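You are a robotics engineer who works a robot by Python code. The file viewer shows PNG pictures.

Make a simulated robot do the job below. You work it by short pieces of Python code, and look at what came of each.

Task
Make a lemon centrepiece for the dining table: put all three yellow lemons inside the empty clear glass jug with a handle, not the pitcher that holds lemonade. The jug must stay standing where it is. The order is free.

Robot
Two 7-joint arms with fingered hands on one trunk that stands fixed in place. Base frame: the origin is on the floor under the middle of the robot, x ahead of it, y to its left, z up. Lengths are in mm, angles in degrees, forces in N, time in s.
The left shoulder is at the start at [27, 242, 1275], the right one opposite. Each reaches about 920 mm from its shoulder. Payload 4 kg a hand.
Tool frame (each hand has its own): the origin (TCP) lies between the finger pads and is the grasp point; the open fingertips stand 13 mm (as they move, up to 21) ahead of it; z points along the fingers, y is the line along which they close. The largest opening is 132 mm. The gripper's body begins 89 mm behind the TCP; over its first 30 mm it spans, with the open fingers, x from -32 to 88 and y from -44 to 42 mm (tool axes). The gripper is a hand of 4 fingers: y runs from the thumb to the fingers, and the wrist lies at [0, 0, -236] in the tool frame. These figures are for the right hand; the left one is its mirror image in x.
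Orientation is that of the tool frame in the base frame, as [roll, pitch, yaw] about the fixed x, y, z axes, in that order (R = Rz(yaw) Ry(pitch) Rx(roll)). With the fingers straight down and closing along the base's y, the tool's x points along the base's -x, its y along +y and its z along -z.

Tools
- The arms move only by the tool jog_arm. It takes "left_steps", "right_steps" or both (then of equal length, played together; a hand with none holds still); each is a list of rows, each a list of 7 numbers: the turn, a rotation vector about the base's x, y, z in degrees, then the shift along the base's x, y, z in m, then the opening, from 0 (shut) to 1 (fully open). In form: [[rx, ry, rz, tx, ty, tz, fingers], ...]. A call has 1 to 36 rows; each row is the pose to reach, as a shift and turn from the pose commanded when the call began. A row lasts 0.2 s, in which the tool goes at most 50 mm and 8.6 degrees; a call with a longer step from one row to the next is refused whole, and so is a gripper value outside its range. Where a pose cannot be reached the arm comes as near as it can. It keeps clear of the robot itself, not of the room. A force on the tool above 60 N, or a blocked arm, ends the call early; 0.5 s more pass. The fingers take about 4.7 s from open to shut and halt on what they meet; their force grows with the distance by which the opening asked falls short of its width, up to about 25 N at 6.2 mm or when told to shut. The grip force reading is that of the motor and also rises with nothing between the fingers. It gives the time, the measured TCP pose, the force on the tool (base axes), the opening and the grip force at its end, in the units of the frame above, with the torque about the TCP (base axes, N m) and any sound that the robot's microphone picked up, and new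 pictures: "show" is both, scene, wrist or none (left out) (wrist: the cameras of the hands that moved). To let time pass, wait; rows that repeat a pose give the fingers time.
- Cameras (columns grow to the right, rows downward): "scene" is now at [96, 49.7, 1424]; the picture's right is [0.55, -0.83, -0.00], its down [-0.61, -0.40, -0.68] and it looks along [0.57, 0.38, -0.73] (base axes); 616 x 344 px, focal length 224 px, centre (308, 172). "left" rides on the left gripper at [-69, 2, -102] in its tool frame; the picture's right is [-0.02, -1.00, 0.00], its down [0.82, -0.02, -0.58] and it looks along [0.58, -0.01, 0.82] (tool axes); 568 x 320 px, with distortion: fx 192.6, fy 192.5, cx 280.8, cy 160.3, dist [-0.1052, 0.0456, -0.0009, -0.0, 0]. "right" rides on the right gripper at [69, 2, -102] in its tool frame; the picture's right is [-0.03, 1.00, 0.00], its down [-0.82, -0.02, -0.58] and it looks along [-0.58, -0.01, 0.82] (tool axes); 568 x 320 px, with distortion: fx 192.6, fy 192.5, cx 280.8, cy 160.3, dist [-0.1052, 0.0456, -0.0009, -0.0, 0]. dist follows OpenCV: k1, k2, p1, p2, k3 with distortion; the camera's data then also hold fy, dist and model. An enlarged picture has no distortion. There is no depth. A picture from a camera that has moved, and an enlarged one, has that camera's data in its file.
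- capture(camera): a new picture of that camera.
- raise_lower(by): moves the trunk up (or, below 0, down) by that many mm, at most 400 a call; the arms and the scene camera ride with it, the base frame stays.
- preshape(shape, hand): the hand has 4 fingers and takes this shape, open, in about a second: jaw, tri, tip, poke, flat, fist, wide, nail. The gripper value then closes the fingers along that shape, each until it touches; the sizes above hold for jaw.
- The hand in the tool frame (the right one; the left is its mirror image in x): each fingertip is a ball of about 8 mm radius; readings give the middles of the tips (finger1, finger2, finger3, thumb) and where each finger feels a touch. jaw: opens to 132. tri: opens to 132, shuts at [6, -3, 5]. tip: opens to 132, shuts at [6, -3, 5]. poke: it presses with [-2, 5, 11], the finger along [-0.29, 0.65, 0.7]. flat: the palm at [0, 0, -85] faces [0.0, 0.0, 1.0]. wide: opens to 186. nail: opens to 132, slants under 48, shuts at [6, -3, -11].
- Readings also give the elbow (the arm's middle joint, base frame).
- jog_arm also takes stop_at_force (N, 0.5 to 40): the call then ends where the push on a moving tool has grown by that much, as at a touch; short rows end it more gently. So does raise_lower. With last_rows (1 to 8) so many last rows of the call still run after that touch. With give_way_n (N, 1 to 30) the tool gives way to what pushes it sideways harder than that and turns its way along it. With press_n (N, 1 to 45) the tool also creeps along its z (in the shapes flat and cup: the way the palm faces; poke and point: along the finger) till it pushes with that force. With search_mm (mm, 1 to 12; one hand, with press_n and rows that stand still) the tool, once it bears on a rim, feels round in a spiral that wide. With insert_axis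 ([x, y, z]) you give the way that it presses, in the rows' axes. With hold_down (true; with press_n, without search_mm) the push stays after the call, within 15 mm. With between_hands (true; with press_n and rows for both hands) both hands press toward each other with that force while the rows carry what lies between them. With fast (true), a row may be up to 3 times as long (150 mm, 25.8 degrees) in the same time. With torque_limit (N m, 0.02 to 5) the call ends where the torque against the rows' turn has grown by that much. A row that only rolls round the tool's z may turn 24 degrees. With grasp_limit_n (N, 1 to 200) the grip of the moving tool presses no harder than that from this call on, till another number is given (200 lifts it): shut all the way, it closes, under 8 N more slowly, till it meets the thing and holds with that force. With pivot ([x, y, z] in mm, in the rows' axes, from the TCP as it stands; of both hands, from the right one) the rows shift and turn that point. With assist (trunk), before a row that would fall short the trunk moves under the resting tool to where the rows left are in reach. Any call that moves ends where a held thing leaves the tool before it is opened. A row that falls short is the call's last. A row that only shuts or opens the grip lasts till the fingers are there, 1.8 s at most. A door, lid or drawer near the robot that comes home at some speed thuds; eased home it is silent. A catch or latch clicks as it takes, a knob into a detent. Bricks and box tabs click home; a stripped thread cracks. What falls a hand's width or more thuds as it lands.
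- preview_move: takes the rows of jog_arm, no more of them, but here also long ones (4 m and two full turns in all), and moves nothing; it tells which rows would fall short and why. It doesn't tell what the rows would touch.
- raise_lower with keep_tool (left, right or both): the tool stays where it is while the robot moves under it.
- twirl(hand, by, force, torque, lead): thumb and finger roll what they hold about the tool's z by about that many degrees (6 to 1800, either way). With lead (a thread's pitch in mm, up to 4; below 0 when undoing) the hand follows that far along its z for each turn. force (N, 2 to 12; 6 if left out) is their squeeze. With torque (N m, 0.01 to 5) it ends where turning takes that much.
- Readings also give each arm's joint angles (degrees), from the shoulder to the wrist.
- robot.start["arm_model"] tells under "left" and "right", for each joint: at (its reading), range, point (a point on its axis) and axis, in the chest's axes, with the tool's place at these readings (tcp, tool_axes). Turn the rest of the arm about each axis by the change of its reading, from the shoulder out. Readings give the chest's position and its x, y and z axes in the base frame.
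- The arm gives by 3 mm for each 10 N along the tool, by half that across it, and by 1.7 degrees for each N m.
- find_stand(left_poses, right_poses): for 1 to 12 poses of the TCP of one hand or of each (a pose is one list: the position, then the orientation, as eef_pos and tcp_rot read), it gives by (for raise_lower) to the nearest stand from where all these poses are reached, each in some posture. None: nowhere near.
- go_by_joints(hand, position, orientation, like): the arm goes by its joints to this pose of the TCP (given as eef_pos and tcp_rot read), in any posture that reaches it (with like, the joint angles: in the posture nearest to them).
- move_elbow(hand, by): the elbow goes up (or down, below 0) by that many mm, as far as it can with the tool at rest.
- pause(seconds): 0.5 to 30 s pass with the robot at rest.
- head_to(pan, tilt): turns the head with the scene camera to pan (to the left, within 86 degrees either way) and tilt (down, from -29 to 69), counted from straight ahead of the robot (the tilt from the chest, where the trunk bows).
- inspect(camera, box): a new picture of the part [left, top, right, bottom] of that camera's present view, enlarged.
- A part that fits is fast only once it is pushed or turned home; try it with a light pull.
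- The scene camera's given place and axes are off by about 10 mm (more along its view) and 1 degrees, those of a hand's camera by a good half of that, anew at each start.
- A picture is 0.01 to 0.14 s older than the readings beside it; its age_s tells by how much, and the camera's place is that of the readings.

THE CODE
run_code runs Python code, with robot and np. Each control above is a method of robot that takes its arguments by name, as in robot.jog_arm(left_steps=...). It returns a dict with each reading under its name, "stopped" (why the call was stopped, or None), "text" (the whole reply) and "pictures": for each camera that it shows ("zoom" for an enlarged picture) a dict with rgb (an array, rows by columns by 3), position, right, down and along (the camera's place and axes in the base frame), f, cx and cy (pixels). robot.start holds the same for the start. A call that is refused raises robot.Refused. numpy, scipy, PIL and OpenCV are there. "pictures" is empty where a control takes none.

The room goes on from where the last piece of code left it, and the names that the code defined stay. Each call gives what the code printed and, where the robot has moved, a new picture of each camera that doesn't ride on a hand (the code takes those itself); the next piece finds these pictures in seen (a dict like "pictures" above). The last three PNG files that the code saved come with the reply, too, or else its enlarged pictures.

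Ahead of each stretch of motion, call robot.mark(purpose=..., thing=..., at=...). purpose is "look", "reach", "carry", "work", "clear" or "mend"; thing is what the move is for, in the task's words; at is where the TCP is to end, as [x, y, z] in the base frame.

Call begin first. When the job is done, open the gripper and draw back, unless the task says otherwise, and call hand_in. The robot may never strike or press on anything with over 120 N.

Request:
begin()

```text
The code runs in /workdir/runs/start0.
clock: 0.0
left_eef_pos: [383.2, 472.3, 1260.2]
left_tcp_rot: [-180.0, 0.0, 180.0]
left_force: [0.6, -0.6, -0.8]
left_ft_torque: [-0.04, 0.02, 0.01]
left_gripper_width: 131.8
left_finger_force: 0.1
left_shape: jaw
left_fingertips: [[-18.2, 73.2, 5.0], [17.7, 73.9, 5.1], [18.0, -74.0, 5.0], [-18.3, -74.0, 4.8]]
left_joint angles: [-1.1, 119.3, 14.9, 102.0, -58.9, 94.2, -72.3]
left_elbow: [62.2, 547.9, 1454.4]
right_eef_pos: [470.9, 37.0, 1205.5]
right_tcp_rot: [180.0, 0.0, -180.0]
right_force: [-0.6, 0.1, -0.8]
right_ft_torque: [0.02, -0.03, 0.01]
right_gripper_width: 131.6
right_finger_force: 0.0
right_shape: jaw
right_fingertips: [[18.0, 74.5, 4.9], [-18.3, 74.0, 4.3], [-19.0, -73.6, 4.8], [18.4, -73.9, 5.6]]
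right_joint angles: [93.6, 5.2, -65.3, 83.8, 89.3, -115.0, -11.2]
right_elbow: [380.3, -249.0, 1302.5]
trunk travel left (down, up): [-501.0, 254.0]
chest position: [8.6, -0.0, 1279.3]
chest axes: [[0.9996, -0.0002, -0.028], [0.0002, 1.0, -0.0001], [0.028, 0.0001, 0.9996]]
head pan, tilt: [33.5, 47.1]
at 0 s; pictures: scene
```

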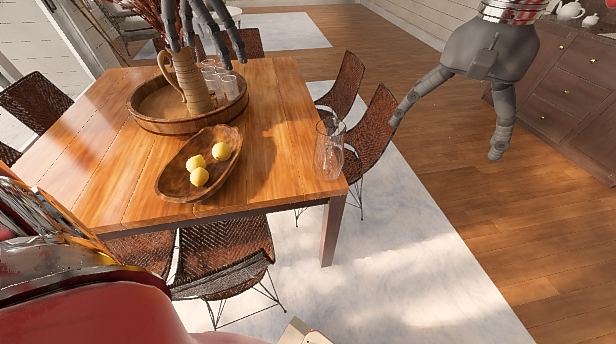

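```python
from PIL import Image
import json
print({k:v for k,v in robot.start.items() if k not in('pictures','text')})
p=robot.start['pictures']['scene']
print({k:v for k,v in p.items() if k!='rgb'})
S0=p
def save(p,name,s=1):
    im=Image.fromarray(np.array(p['rgb']).astype(np.uint8))
    if s!=1: im=im.resize((int(im.width*s),int(im.height*s)),Image.LANCZOS)
    im.save(name)
def meta(p): return {k:v for k,v in p.items() if k!='rgb'}
z1=robot.inspect(camera='scene',box=[120,20,380,220])['pictures']['zoom'];save(z1,'z1.png');print(meta(z1),z1['rgb'].shape)
L0=robot.capture(camera='left')['pictures']['left'];save(L0,'l.png',2);print(meta(L0))
R0=robot.capture(camera='right')['pictures']['right'];save(R0,'r.png',2);print(meta(R0))
```

```text
{'stopped': None, 'clock': 0.0, 'left_eef_pos': [383.2, 472.3, 1260.2], 'left_tcp_rot': [-180.0, 0.0, 180.0], 'left_force': [0.6, -0.6, -0.8], 'left_ft_torque': [-0.04, 0.02, 0.01], 'left_gripper_width': 131.8, 'left_finger_force': 0.1, 'left_shape': 'jaw', 'left_fingertips': [[-18.2, 73.2, 5.0], [17.7, 73.9, 5.1], [18.0, -74.0, 5.0], [-18.3, -74.0, 4.8]], 'left_joint angles': [-1.1, 119.3, 14.9, 102.0, -58.9, 94.2, -72.3], 'left_elbow': [62.2, 547.9, 1454.4], 'right_eef_pos': [470.9, 37.0, 1205.5], 'right_tcp_rot': [180.0, 0.0, -180.0], 'right_force': [-0.6, 0.1, -0.8], 'right_ft_torque': [0.02, -0.03, 0.01], 'right_gripper_width': 131.6, 'right_finger_force': 0.0, 'right_shape': 'jaw', 'right_fingertips': [[18.0, 74.5, 4.9], [-18.3, 74.0, 4.3], [-19.0, -73.6, 4.8], [18.4, -73.9, 5.6]], 'right_joint angles': [93.6, 5.2, -65.3, 83.8, 89.3, -115.0, -11.2], 'right_elbow': [380.3, -249.0, 1302.5], 'trunk travel left (down, up)': [-501.0, 254.0], 'chest position': [8.6, -0.0, 1279.3], 'chest axes': [[0.9996, -0.0002, -0.028], [0.0002, 1.0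, -0.0001], [0.028, 0.0001, 0.9996]], 'head pan, tilt': [33.5, 47.1], 'arm_model': {'left': {'at': [-1.08, 119.29, 14.88, 101.98, -58.89, 94.24, -72.27], 'range': [[-66.0, 170.0], [-23.0, 147.0], [-147.0, 147.0], [2.0, 144.0], [-164.0, 164.0], [-115.0, 115.0], [-172.0, 172.0]], 'point': [[19.2, 170.3, -3.5], [19.2, 242.3, -3.5], [20.1, 334.8, 48.4], [52.2, 546.8, 175.9], [157.6, 540.6, 202.4], [367.9, 473.1, 224.7], [369.5, 473.1, 169.8]], 'axis': [[0.0, -1.0, -0.0001], [0.9998, 0.0, -0.0181], [-0.0088, -0.8721, -0.4892], [0.2416, 0.4729, -0.8474], [-0.9474, 0.3039, -0.1005], [0.3046, 0.9524, 0.0087], [-0.0281, -0.0001, 0.9996]], 'slides': [False, False, False, False, False, False, False], 'tcp': [374.5, 473.1, -11.5], 'tool_axes': [[-0.9996, 0.0003, -0.0281], [0.0003, 1.0, 0.0001], [0.0281, 0.0001, -0.9996]]}, 'right': {'at': [93.59, 5.24, -65.26, 83.76, 89.29, -115.0, -11.22], 'range': [[-66.0, 170.0], [-23.0, 147.0], [-147.0, 147.0], [2.0, 144.0], [-164.0, 164.0], [-115.0, 115.0], [-172.0, 172.0]], 'point': [[19.2, -170.5, -3.5], [19.2, -242.5, -3.5], [124.6, -252.2, 3.2], [372.3, -246.9, 31.8], [419.7, -159.9, 77.0], [456.1, 37.5, 171.8], [457.7, 37.5, 116.8]], 'axis': [[0.0, -1.0, -0.0001], [0.0633, 0.0001, -0.998], [0.9938, -0.0914, 0.0631], [-0.0957, -0.4167, 0.904], [0.164, 0.8891, 0.4273], [0.9805, -0.1943, 0.0279], [0.0284, -0.0001, -0.9996]], 'slides': [False, False, False, False, False, False, False], 'tcp': [462.8, 37.5, -64.5], 'tool_axes': [[-0.9996, -0.0002, -0.0284], [-0.0002, 1.0, -0.0001], [0.0284, -0.0001, -0.9996]]}}}
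{'position': array([  96. ,   49.7, 1424. ]), 'right': array([ 5.519e-01, -8.339e-01, -4.000e-04]), 'down': array([-0.6112, -0.4041, -0.6806]), 'along': array([ 0.5674,  0.3758, -0.7327]), 'f': 224.4, 'cx': 308.0, 'cy': 172.0, 'age_s': 0.097}
{'position': array([  96. ,   49.7, 1424. ]), 'right': array([ 5.519e-01, -8.339e-01, -4.000e-04]), 'down': array([-0.6112, -0.4041, -0.6806]), 'along': array([ 0.5674,  0.3758, -0.7327]), 'f': 386.0, 'cx': 407.8, 'cy': 261.4, 'age_s': 0.097} (344, 616, 3)
{'position': array([ 452. ,  475.2, 1362. ]), 'right': array([ 2.520e-02, -9.997e-01,  3.000e-04]), 'down': array([-0.8159, -0.0204,  0.5779]), 'along': array([-0.5777, -0.0149, -0.8161]), 'f': 192.6, 'cx': 280.8, 'cy': 160.3, 'fy': 192.5, 'dist': array([-0.1052,  0.0456, -0.0009, -0.    ,  0.    ]), 'model': 'radial', 'age_s': 0.099}
{'position': array([ 400.6,   38.9, 1306. ]), 'right': array([ 2.770e-02,  9.996e-01, -3.000e-04]), 'down': array([ 0.8163, -0.0225,  0.5772]), 'along': array([ 0.577 , -0.0162, -0.8166]), 'f': 192.6, 'cx': 280.8, 'cy': 160.3, 'fy': 192.5, 'dist': array([-0.1052,  0.0456, -0.0009, -0.    ,  0.    ]), 'model': 'radial', 'age_s': 0.094}
at 0 s; pictures: z1.png, l.png, r.png
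```

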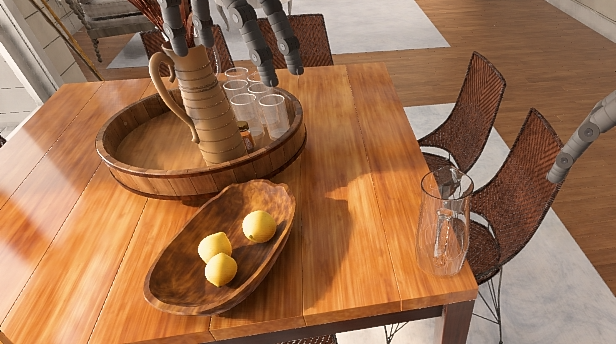

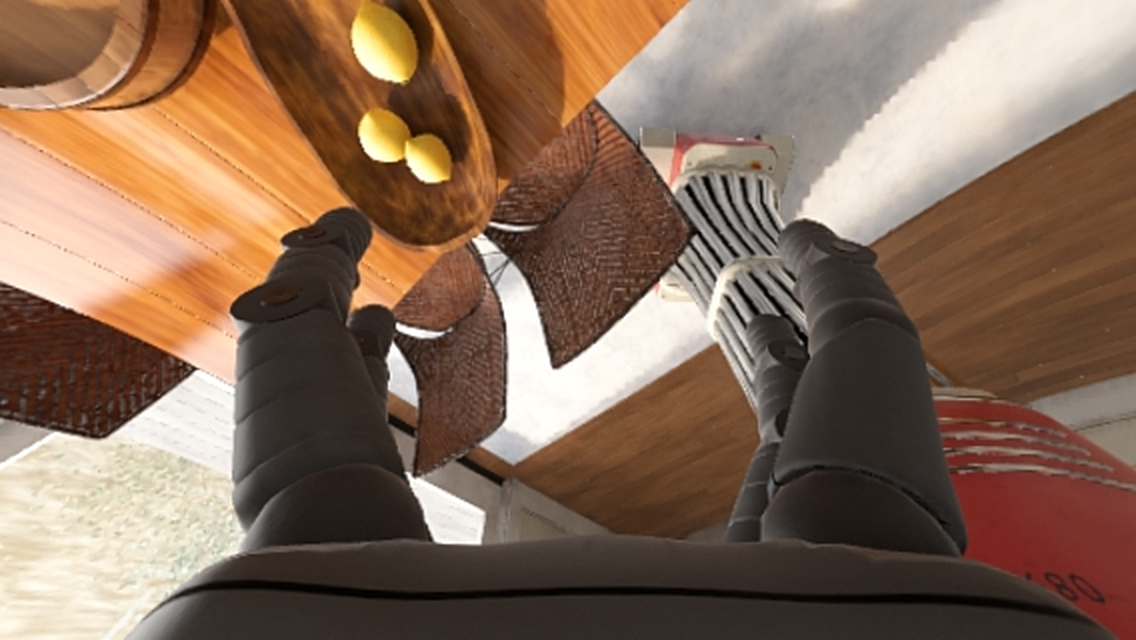

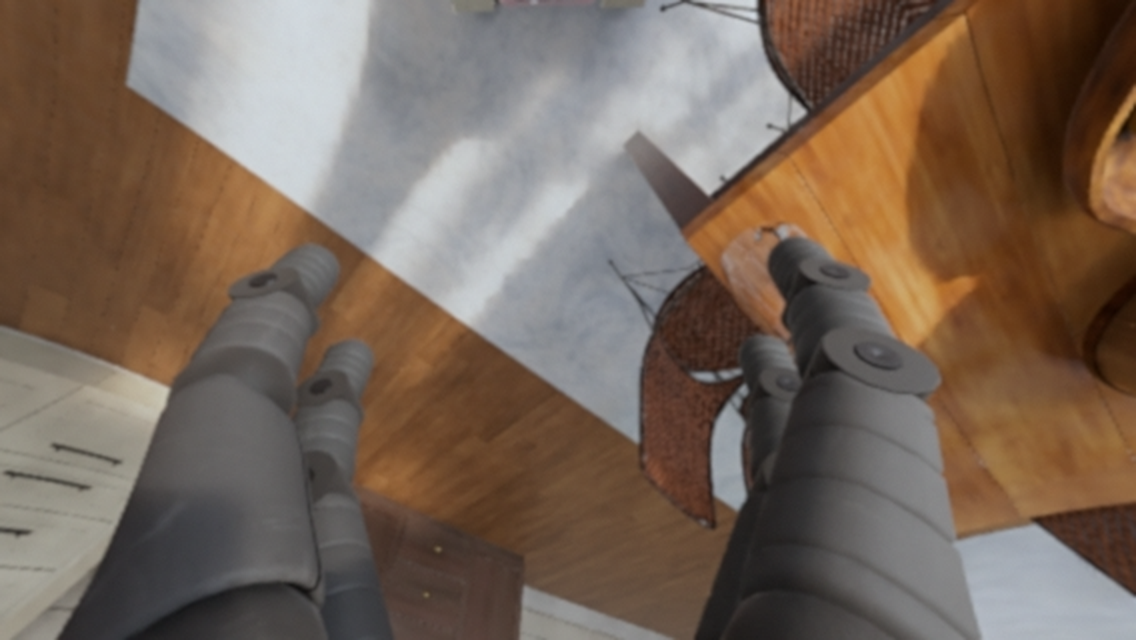

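```python
zj=robot.inspect(camera='scene',box=[270,105,400,195])['pictures']['zoom'];save(zj,'zj.png',2);print(meta(zj),zj['rgb'].shape)
zl=robot.inspect(camera='scene',box=[140,115,260,210])['pictures']['zoom'];save(zl,'zl.png',2);print(meta(zl),zl['rgb'].shape)
zt=robot.inspect(camera='scene',box=[110,20,270,140])['pictures']['zoom'];save(zt,'zt.png',2);print(meta(zt),zt['rgb'].shape)
```

```text
{'position': array([  96. ,   49.7, 1424. ]), 'right': array([ 5.519e-01, -8.339e-01, -4.000e-04]), 'down': array([-0.6112, -0.4041, -0.6806]), 'along': array([ 0.5674,  0.3758, -0.7327]), 'f': 857.8, 'cx': 204.8, 'cy': 256.1, 'age_s': 0.097} (344, 616, 3)
{'position': array([  96. ,   49.7, 1424. ]), 'right': array([ 5.519e-01, -8.339e-01, -4.000e-04]), 'down': array([-0.6112, -0.4041, -0.6806]), 'along': array([ 0.5674,  0.3758, -0.7327]), 'f': 812.7, 'cx': 699.1, 'cy': 206.4, 'age_s': 0.097} (344, 616, 3)
{'position': array([  96. ,   49.7, 1424. ]), 'right': array([ 5.519e-01, -8.339e-01, -4.000e-04]), 'down': array([-0.6112, -0.4041, -0.6806]), 'along': array([ 0.5674,  0.3758, -0.7327]), 'f': 643.4, 'cx': 646.3, 'cy': 435.7, 'age_s': 0.097} (344, 616, 3)
at 0 s; pictures: zj.png, zl.png, zt.png
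```

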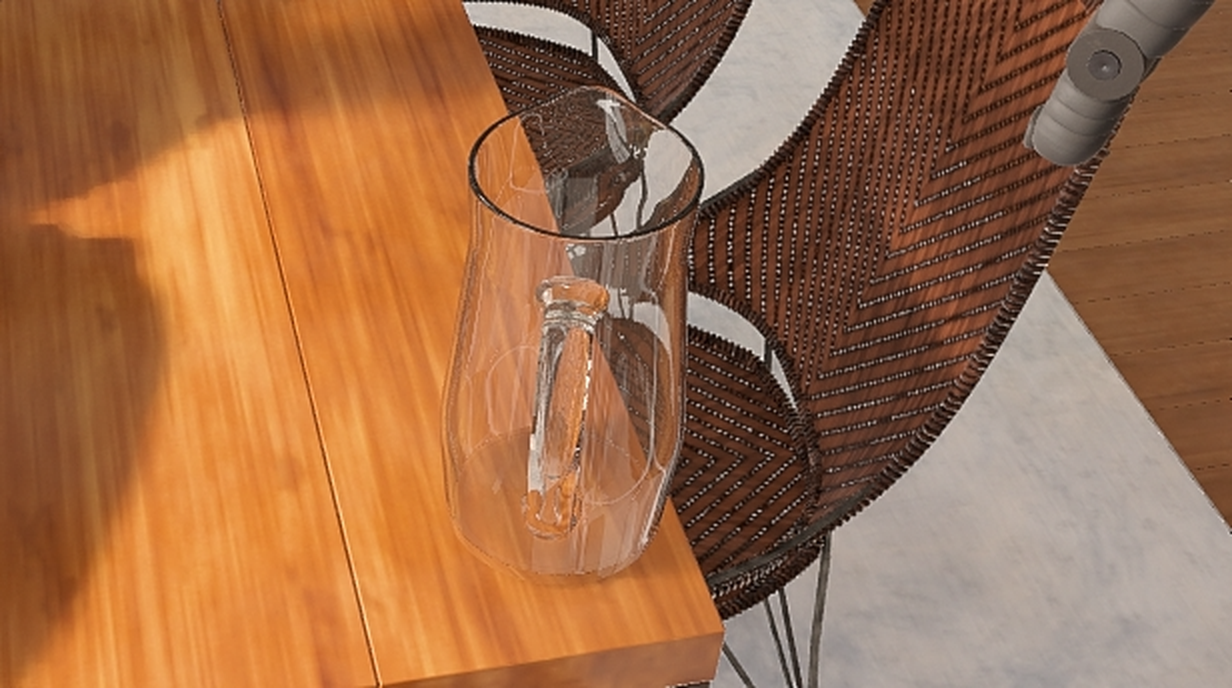

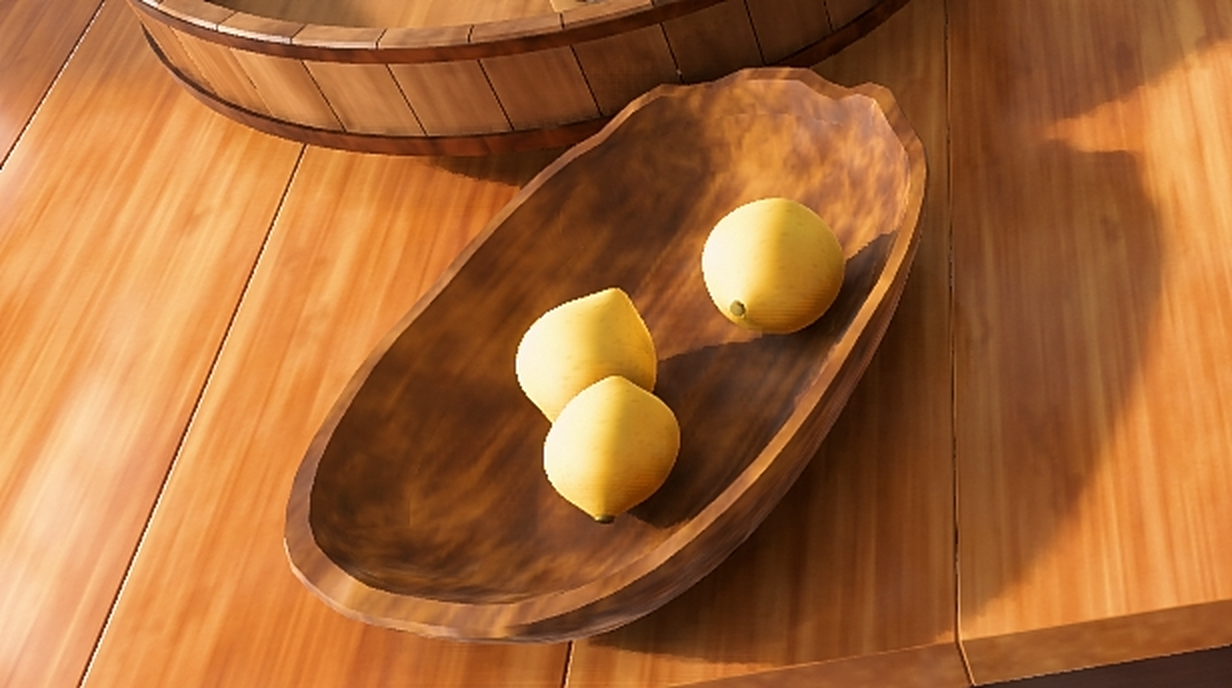

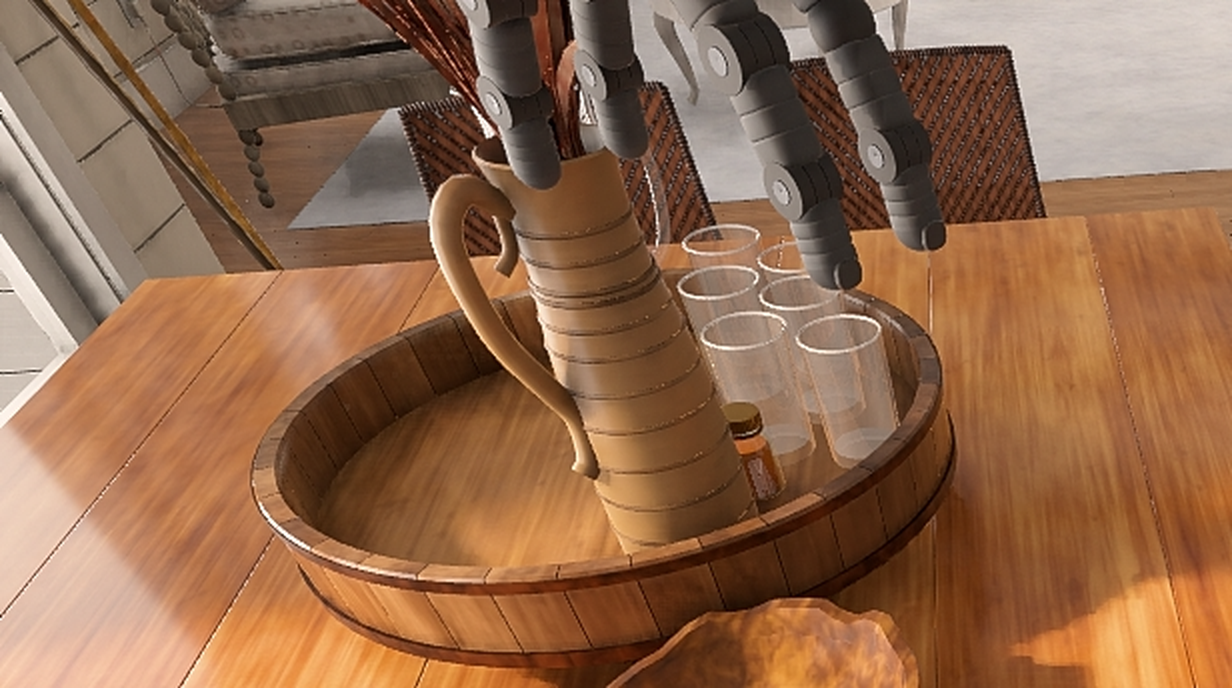

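```python
zL=robot.inspect(camera='left',box=[90,0,320,130])['pictures']['zoom'];save(zL,'zL.png',2);print(meta(zL),zL['rgb'].shape)
zR=robot.inspect(camera='right',box=[290,70,490,190])['pictures']['zoom'];save(zR,'zR.png',2);print(meta(zR),zR['rgb'].shape)
zs=robot.inspect(camera='scene',box=[60,150,380,330])['pictures']['zoom'];save(zs,'zs.png',2);print(meta(zs),zs['rgb'].shape)
```

```text
{'position': array([ 452. ,  475.2, 1362. ]), 'right': array([ 2.520e-02, -9.997e-01,  3.000e-04]), 'down': array([-0.8159, -0.0204,  0.5779]), 'along': array([-0.5777, -0.0149, -0.8161]), 'f': 440.7, 'cx': 468.8, 'cy': 388.7, 'age_s': 0.099} (319, 568, 3)
{'position': array([ 400.6,   38.9, 1306. ]), 'right': array([ 2.770e-02,  9.996e-01, -3.000e-04]), 'down': array([ 0.8163, -0.0225,  0.5772]), 'along': array([ 0.577 , -0.0162, -0.8166]), 'f': 484.4, 'cx': -7.2, 'cy': 238.8, 'age_s': 0.094} (319, 568, 3)
{'position': array([  96. ,   49.7, 1424. ]), 'right': array([ 5.519e-01, -8.339e-01, -4.000e-04]), 'down': array([-0.6112, -0.4041, -0.6806]), 'along': array([ 0.5674,  0.3758, -0.7327]), 'f': 428.9, 'cx': 476.2, 'cy': 42.0, 'age_s': 0.097} (344, 616, 3)
at 0 s; pictures: zL.png, zR.png, zs.png
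```

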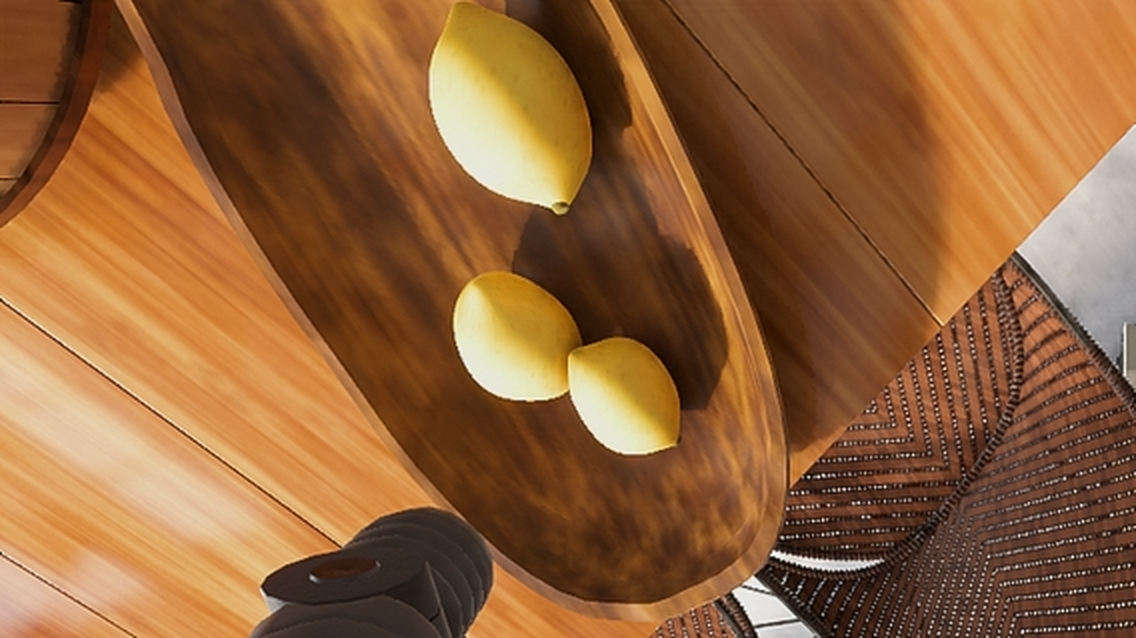

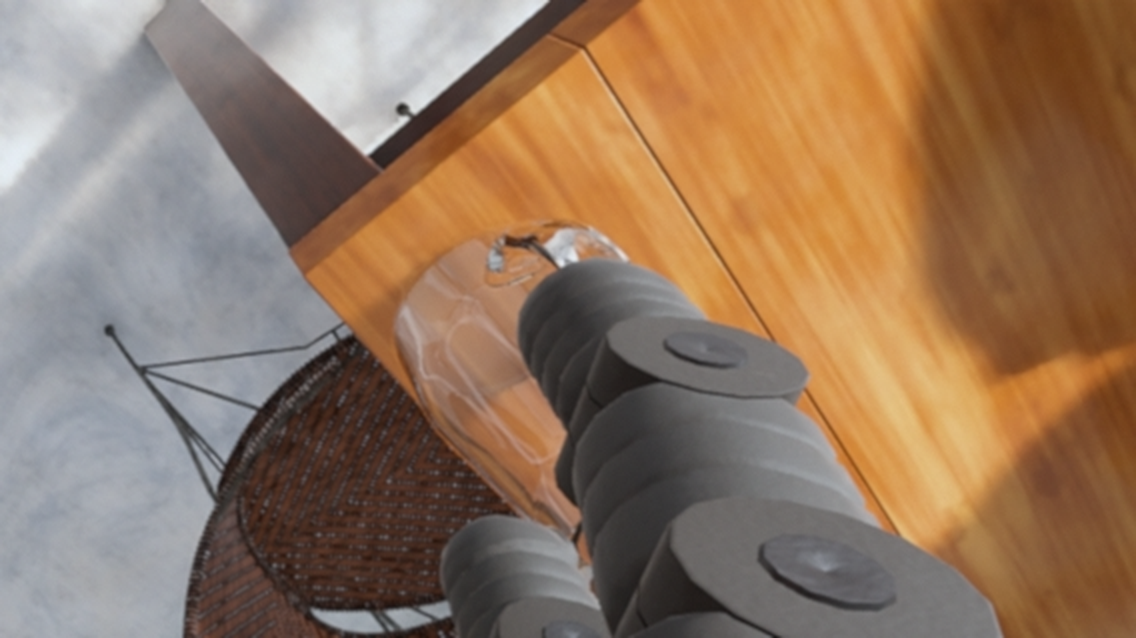

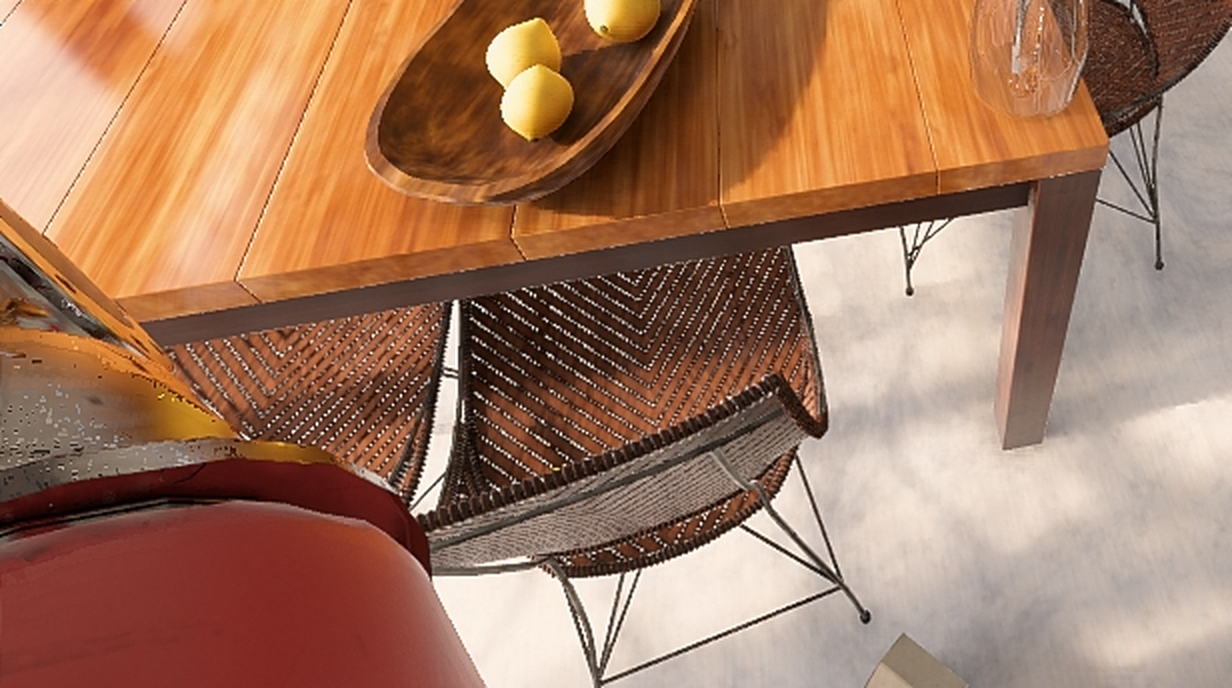

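```python
import cv2
from scipy.spatial.transform import Rotation as Rot
def ray(p,u,v,s=1):
    # u,v in a picture scaled by s
    u=u/s; v=v/s
    if 'dist' in p and p.get('dist') is not None:
        K=np.array([[p['f'],0,p['cx']],[0,p.get('fy',p['f']),p['cy']],[0,0,1]])
        x,y=cv2.undistortPointsIter(np.array([[[u,v]]],float),K,np.array(p['dist'],float),None,None,(3,100,1e-9))[0,0]
    else:
        x=(u-p['cx'])/p['f'];y=(v-p['cy'])/p['f']
    d=x*np.array(p['right'])+y*np.array(p['down'])+np.array(p['along'])
    return np.array(p['position'],float),d/np.linalg.norm(d)
def tri(*rs):
    A=np.zeros((3,3));b=np.zeros(3)
    for o,d in rs:
        M=np.eye(3)-np.outer(d,d);A+=M;b+=M@o
    X=np.linalg.solve(A,b)
    return X.round(1),[round(float(np.linalg.norm(np.cross(X-o,d))),1) for o,d in rs]
def onz(r,z):
    o,d=r;return (o+d*(z-o[2])/d[2]).round(1)
def proj(p,X,s=1):
    q=np.array(X,float)-p['position'];x=q@p['right'];y=q@p['down'];z=q@p['along']
    x=x/z;y=y/z
    if 'dist' in p and p.get('dist') is not None:
        k1,k2,p1,p2,k3=p['dist'];r2=x*x+y*y;c=1+k1*r2+k2*r2*r2
        x,y=x*c+2*p1*x*y+p2*(r2+2*x*x),y*c+p1*(r2+2*y*y)+2*p2*x*y
    return np.stack([(x*p['f']+p['cx'])*s,(y*p.get('fy',p['f'])+p['cy'])*s],-1)
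print('corner',tri(ray(zj,723,630,2),ray(zR,305,275,2)))
print('seam1',tri(ray(zj,379,683,2),ray(zR,583,47,2)))
print('legfoot',tri(ray(zs,1042,443,2),ray(zR,145,32,2)))
print('seam2',tri(ray(zl,958,640,2),ray(zL,942,325,2)))
print('stemA',tri(ray(zl,738,309,2),ray(zL,561,208,2)))
print('A',tri(ray(zl,773,265,2),ray(zL,510,105,2)))
print('B',tri(ray(zl,586,358,2),ray(zL,516,336,2)))
print('Btip',tri(ray(zl,616,291,2),ray(zL,480,290,2)))
print('C',tri(ray(zl,612,446,2),ray(zL,625,395,2)))
print('Cstem',tri(ray(zl,603,520,2),ray(zL,679,442,2)))
print('Ctip',tri(ray(zl,615,378,2),ray(zL,573,354,2)))
```

```text
corner (array([651.2, 227.2, 736.2]), [4.9, 4.9])
seam1 (array([519.3, 351.5, 746.5]), [5.0, 5.0])
legfoot (array([ 683.5,  248.6, -189.1]), [9.5, 9.5])
seam2 (array([362.6, 474.4, 772.2]), [6.6, 6.6])
stemA (array([420.4, 664.4, 846.3]), [6.6, 6.6])
A (array([459.6, 683.2, 838.3]), [8.0, 8.0])
B (array([359.1, 706.8, 837.4]), [9.1, 9.1])
Btip (array([385.6, 706.8, 863.3]), [6.9, 6.9])
C (array([329.7, 654.7, 830.5]), [8.2, 8.2])
Cstem (array([301.2, 631.2, 818.6]), [8.4, 8.4])
Ctip (array([353.3, 673.5, 847. ]), [8.1, 8.1])
at 0 s; pictures: none, as the robot has not moved
```

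```python
from PIL import ImageDraw
st=robot.start
def Rm(rpy): return Rot.from_euler('xyz',rpy,degrees=True).as_matrix()
def tips(st,h): return (Rm(st[h+'_tcp_rot'])@np.array(st[h+'_fingertips']).T).T+np.array(st[h+'_eef_pos'])
def draw(p,name,pts=(),balls=(),lines=(),s=2,gain=1):
    im=Image.fromarray(np.clip(np.array(p['rgb'])*float(gain),0,255).astype(np.uint8));im=im.resize((im.width*s,im.height*s),Image.LANCZOS)
    d=ImageDraw.Draw(im)
    for X in pts:
        u,v=proj(p,X,s);d.line([u-5,v,u+5,v],fill='cyan');d.line([u,v-5,u,v+5],fill='cyan')
    for X,r in balls:
        X=np.array(X,float);a=X-p['position'];D=np.linalg.norm(a);a/=D
        e1=np.cross(a,[0.1,0.2,1]);e1/=np.linalg.norm(e1);e2=np.cross(a,e1)
        t=np.linspace(0,2*np.pi,50);P=X-a*r*r/D+r*np.sqrt(1-(r/D)**2)*(np.outer(np.cos(t),e1)+np.outer(np.sin(t),e2))
        d.line([tuple(q) for q in proj(p,P,s)],fill='lime')
    for P in lines:
        d.line([tuple(q) for q in proj(p,np.array(P),s)],fill='cyan')
    im.save(name)
zf1=robot.inspect(camera='scene',box=[155,15,260,80])['pictures']['zoom']
draw(zf1,'a.png',balls=[(X,8) for X in tips(st,'left')])
zf2=robot.inspect(camera='scene',box=[380,85,520,170])['pictures']['zoom']
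draw(zf2,'b.png',balls=[(X,8) for X in tips(st,'right')])
zf3=robot.inspect(camera='left',box=[120,80,460,220])['pictures']['zoom']
draw(zf3,'c.png',balls=[(X,8) for X in tips(st,'left')],gain=1.3)
for p,h in((zf1,'left'),(zf2,'right'),(zf3,'left')): print(proj(p,tips(st,h),2).round(1),p['f'])
```

```text
[[ 476.3  324.1]
 [ 319.7  377.7]
 [ 851.5  550.9]
 [1002.3  480.1]] 1187.8
[[145.5 279.4]
 [203.1 200.7]
 [949.1 428.1]
 [930.3 539. ]] 908.3
[[160.7 237.7]
 [211.  385.1]
 [862.4 399. ]
 [925.9 255.3]] 302.5
at 0 s; pictures: a.png, b.png, c.png
```

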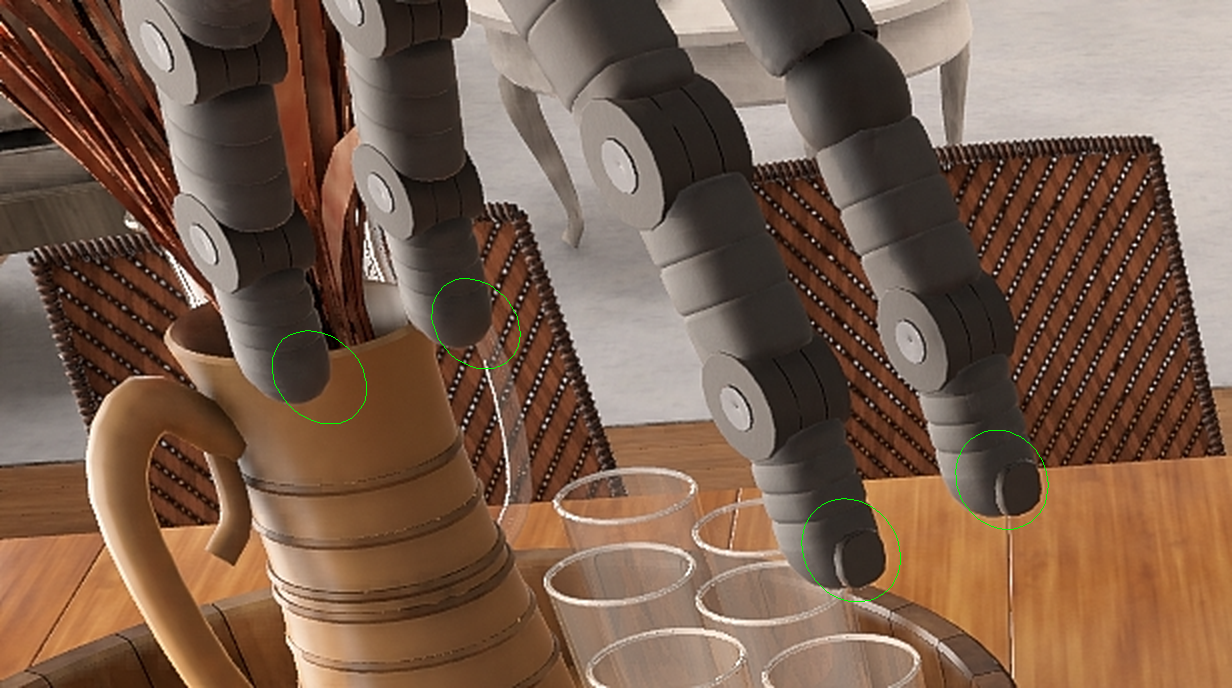

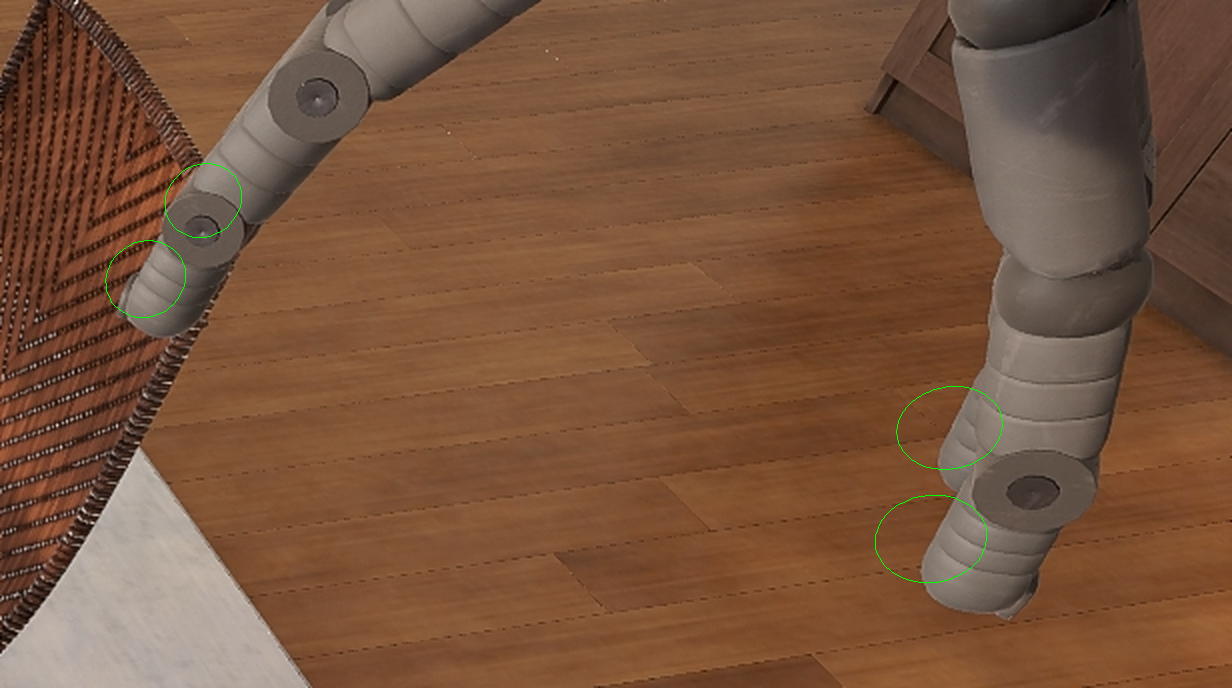

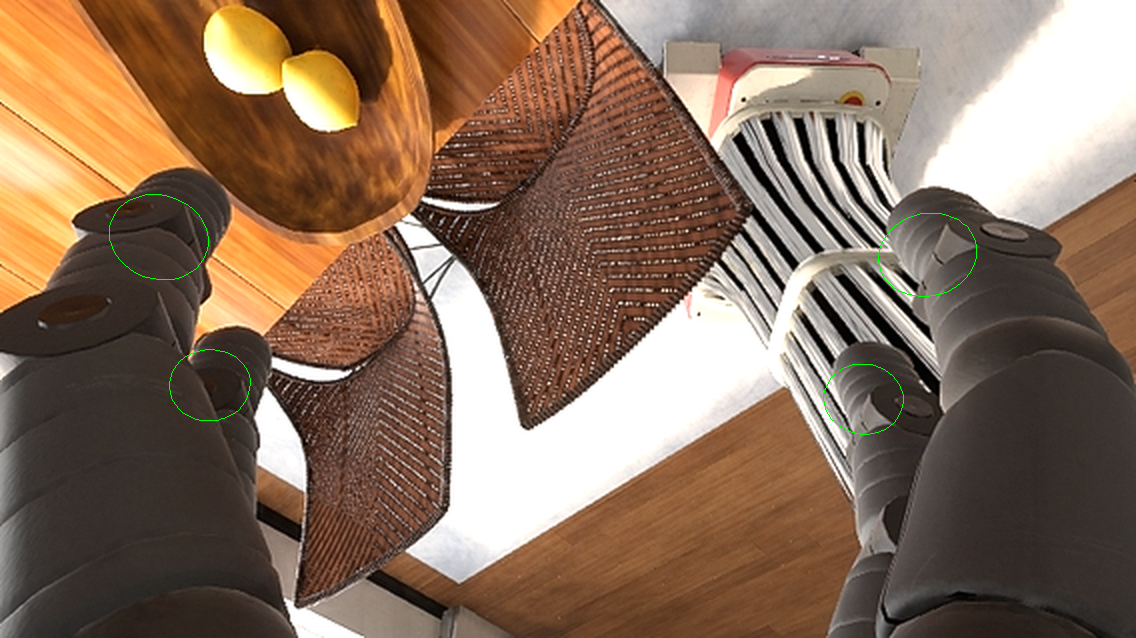

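```python
zf4=robot.inspect(camera='right',box=[110,60,450,230])['pictures']['zoom']
draw(zf4,'a.png',balls=[(X,8) for X in tips(st,'right')],gain=1.2)
print(proj(zf4,tips(st,'right'),2).round(1))
zR2=robot.inspect(camera='right',box=[200,0,568,320])['pictures']['zoom'];draw(zR2,'b.png',s=3,gain=1.2)
zs2=robot.inspect(camera='scene',box=[200,30,460,190])['pictures']['zoom'];draw(zs2,'c.png',s=3)
```

```text
[[959.7 265.3]
 [903.2 414.8]
 [252.6 429.4]
 [189.3 281.1]]
at 0 s; pictures: a.png, b.png, c.png
```

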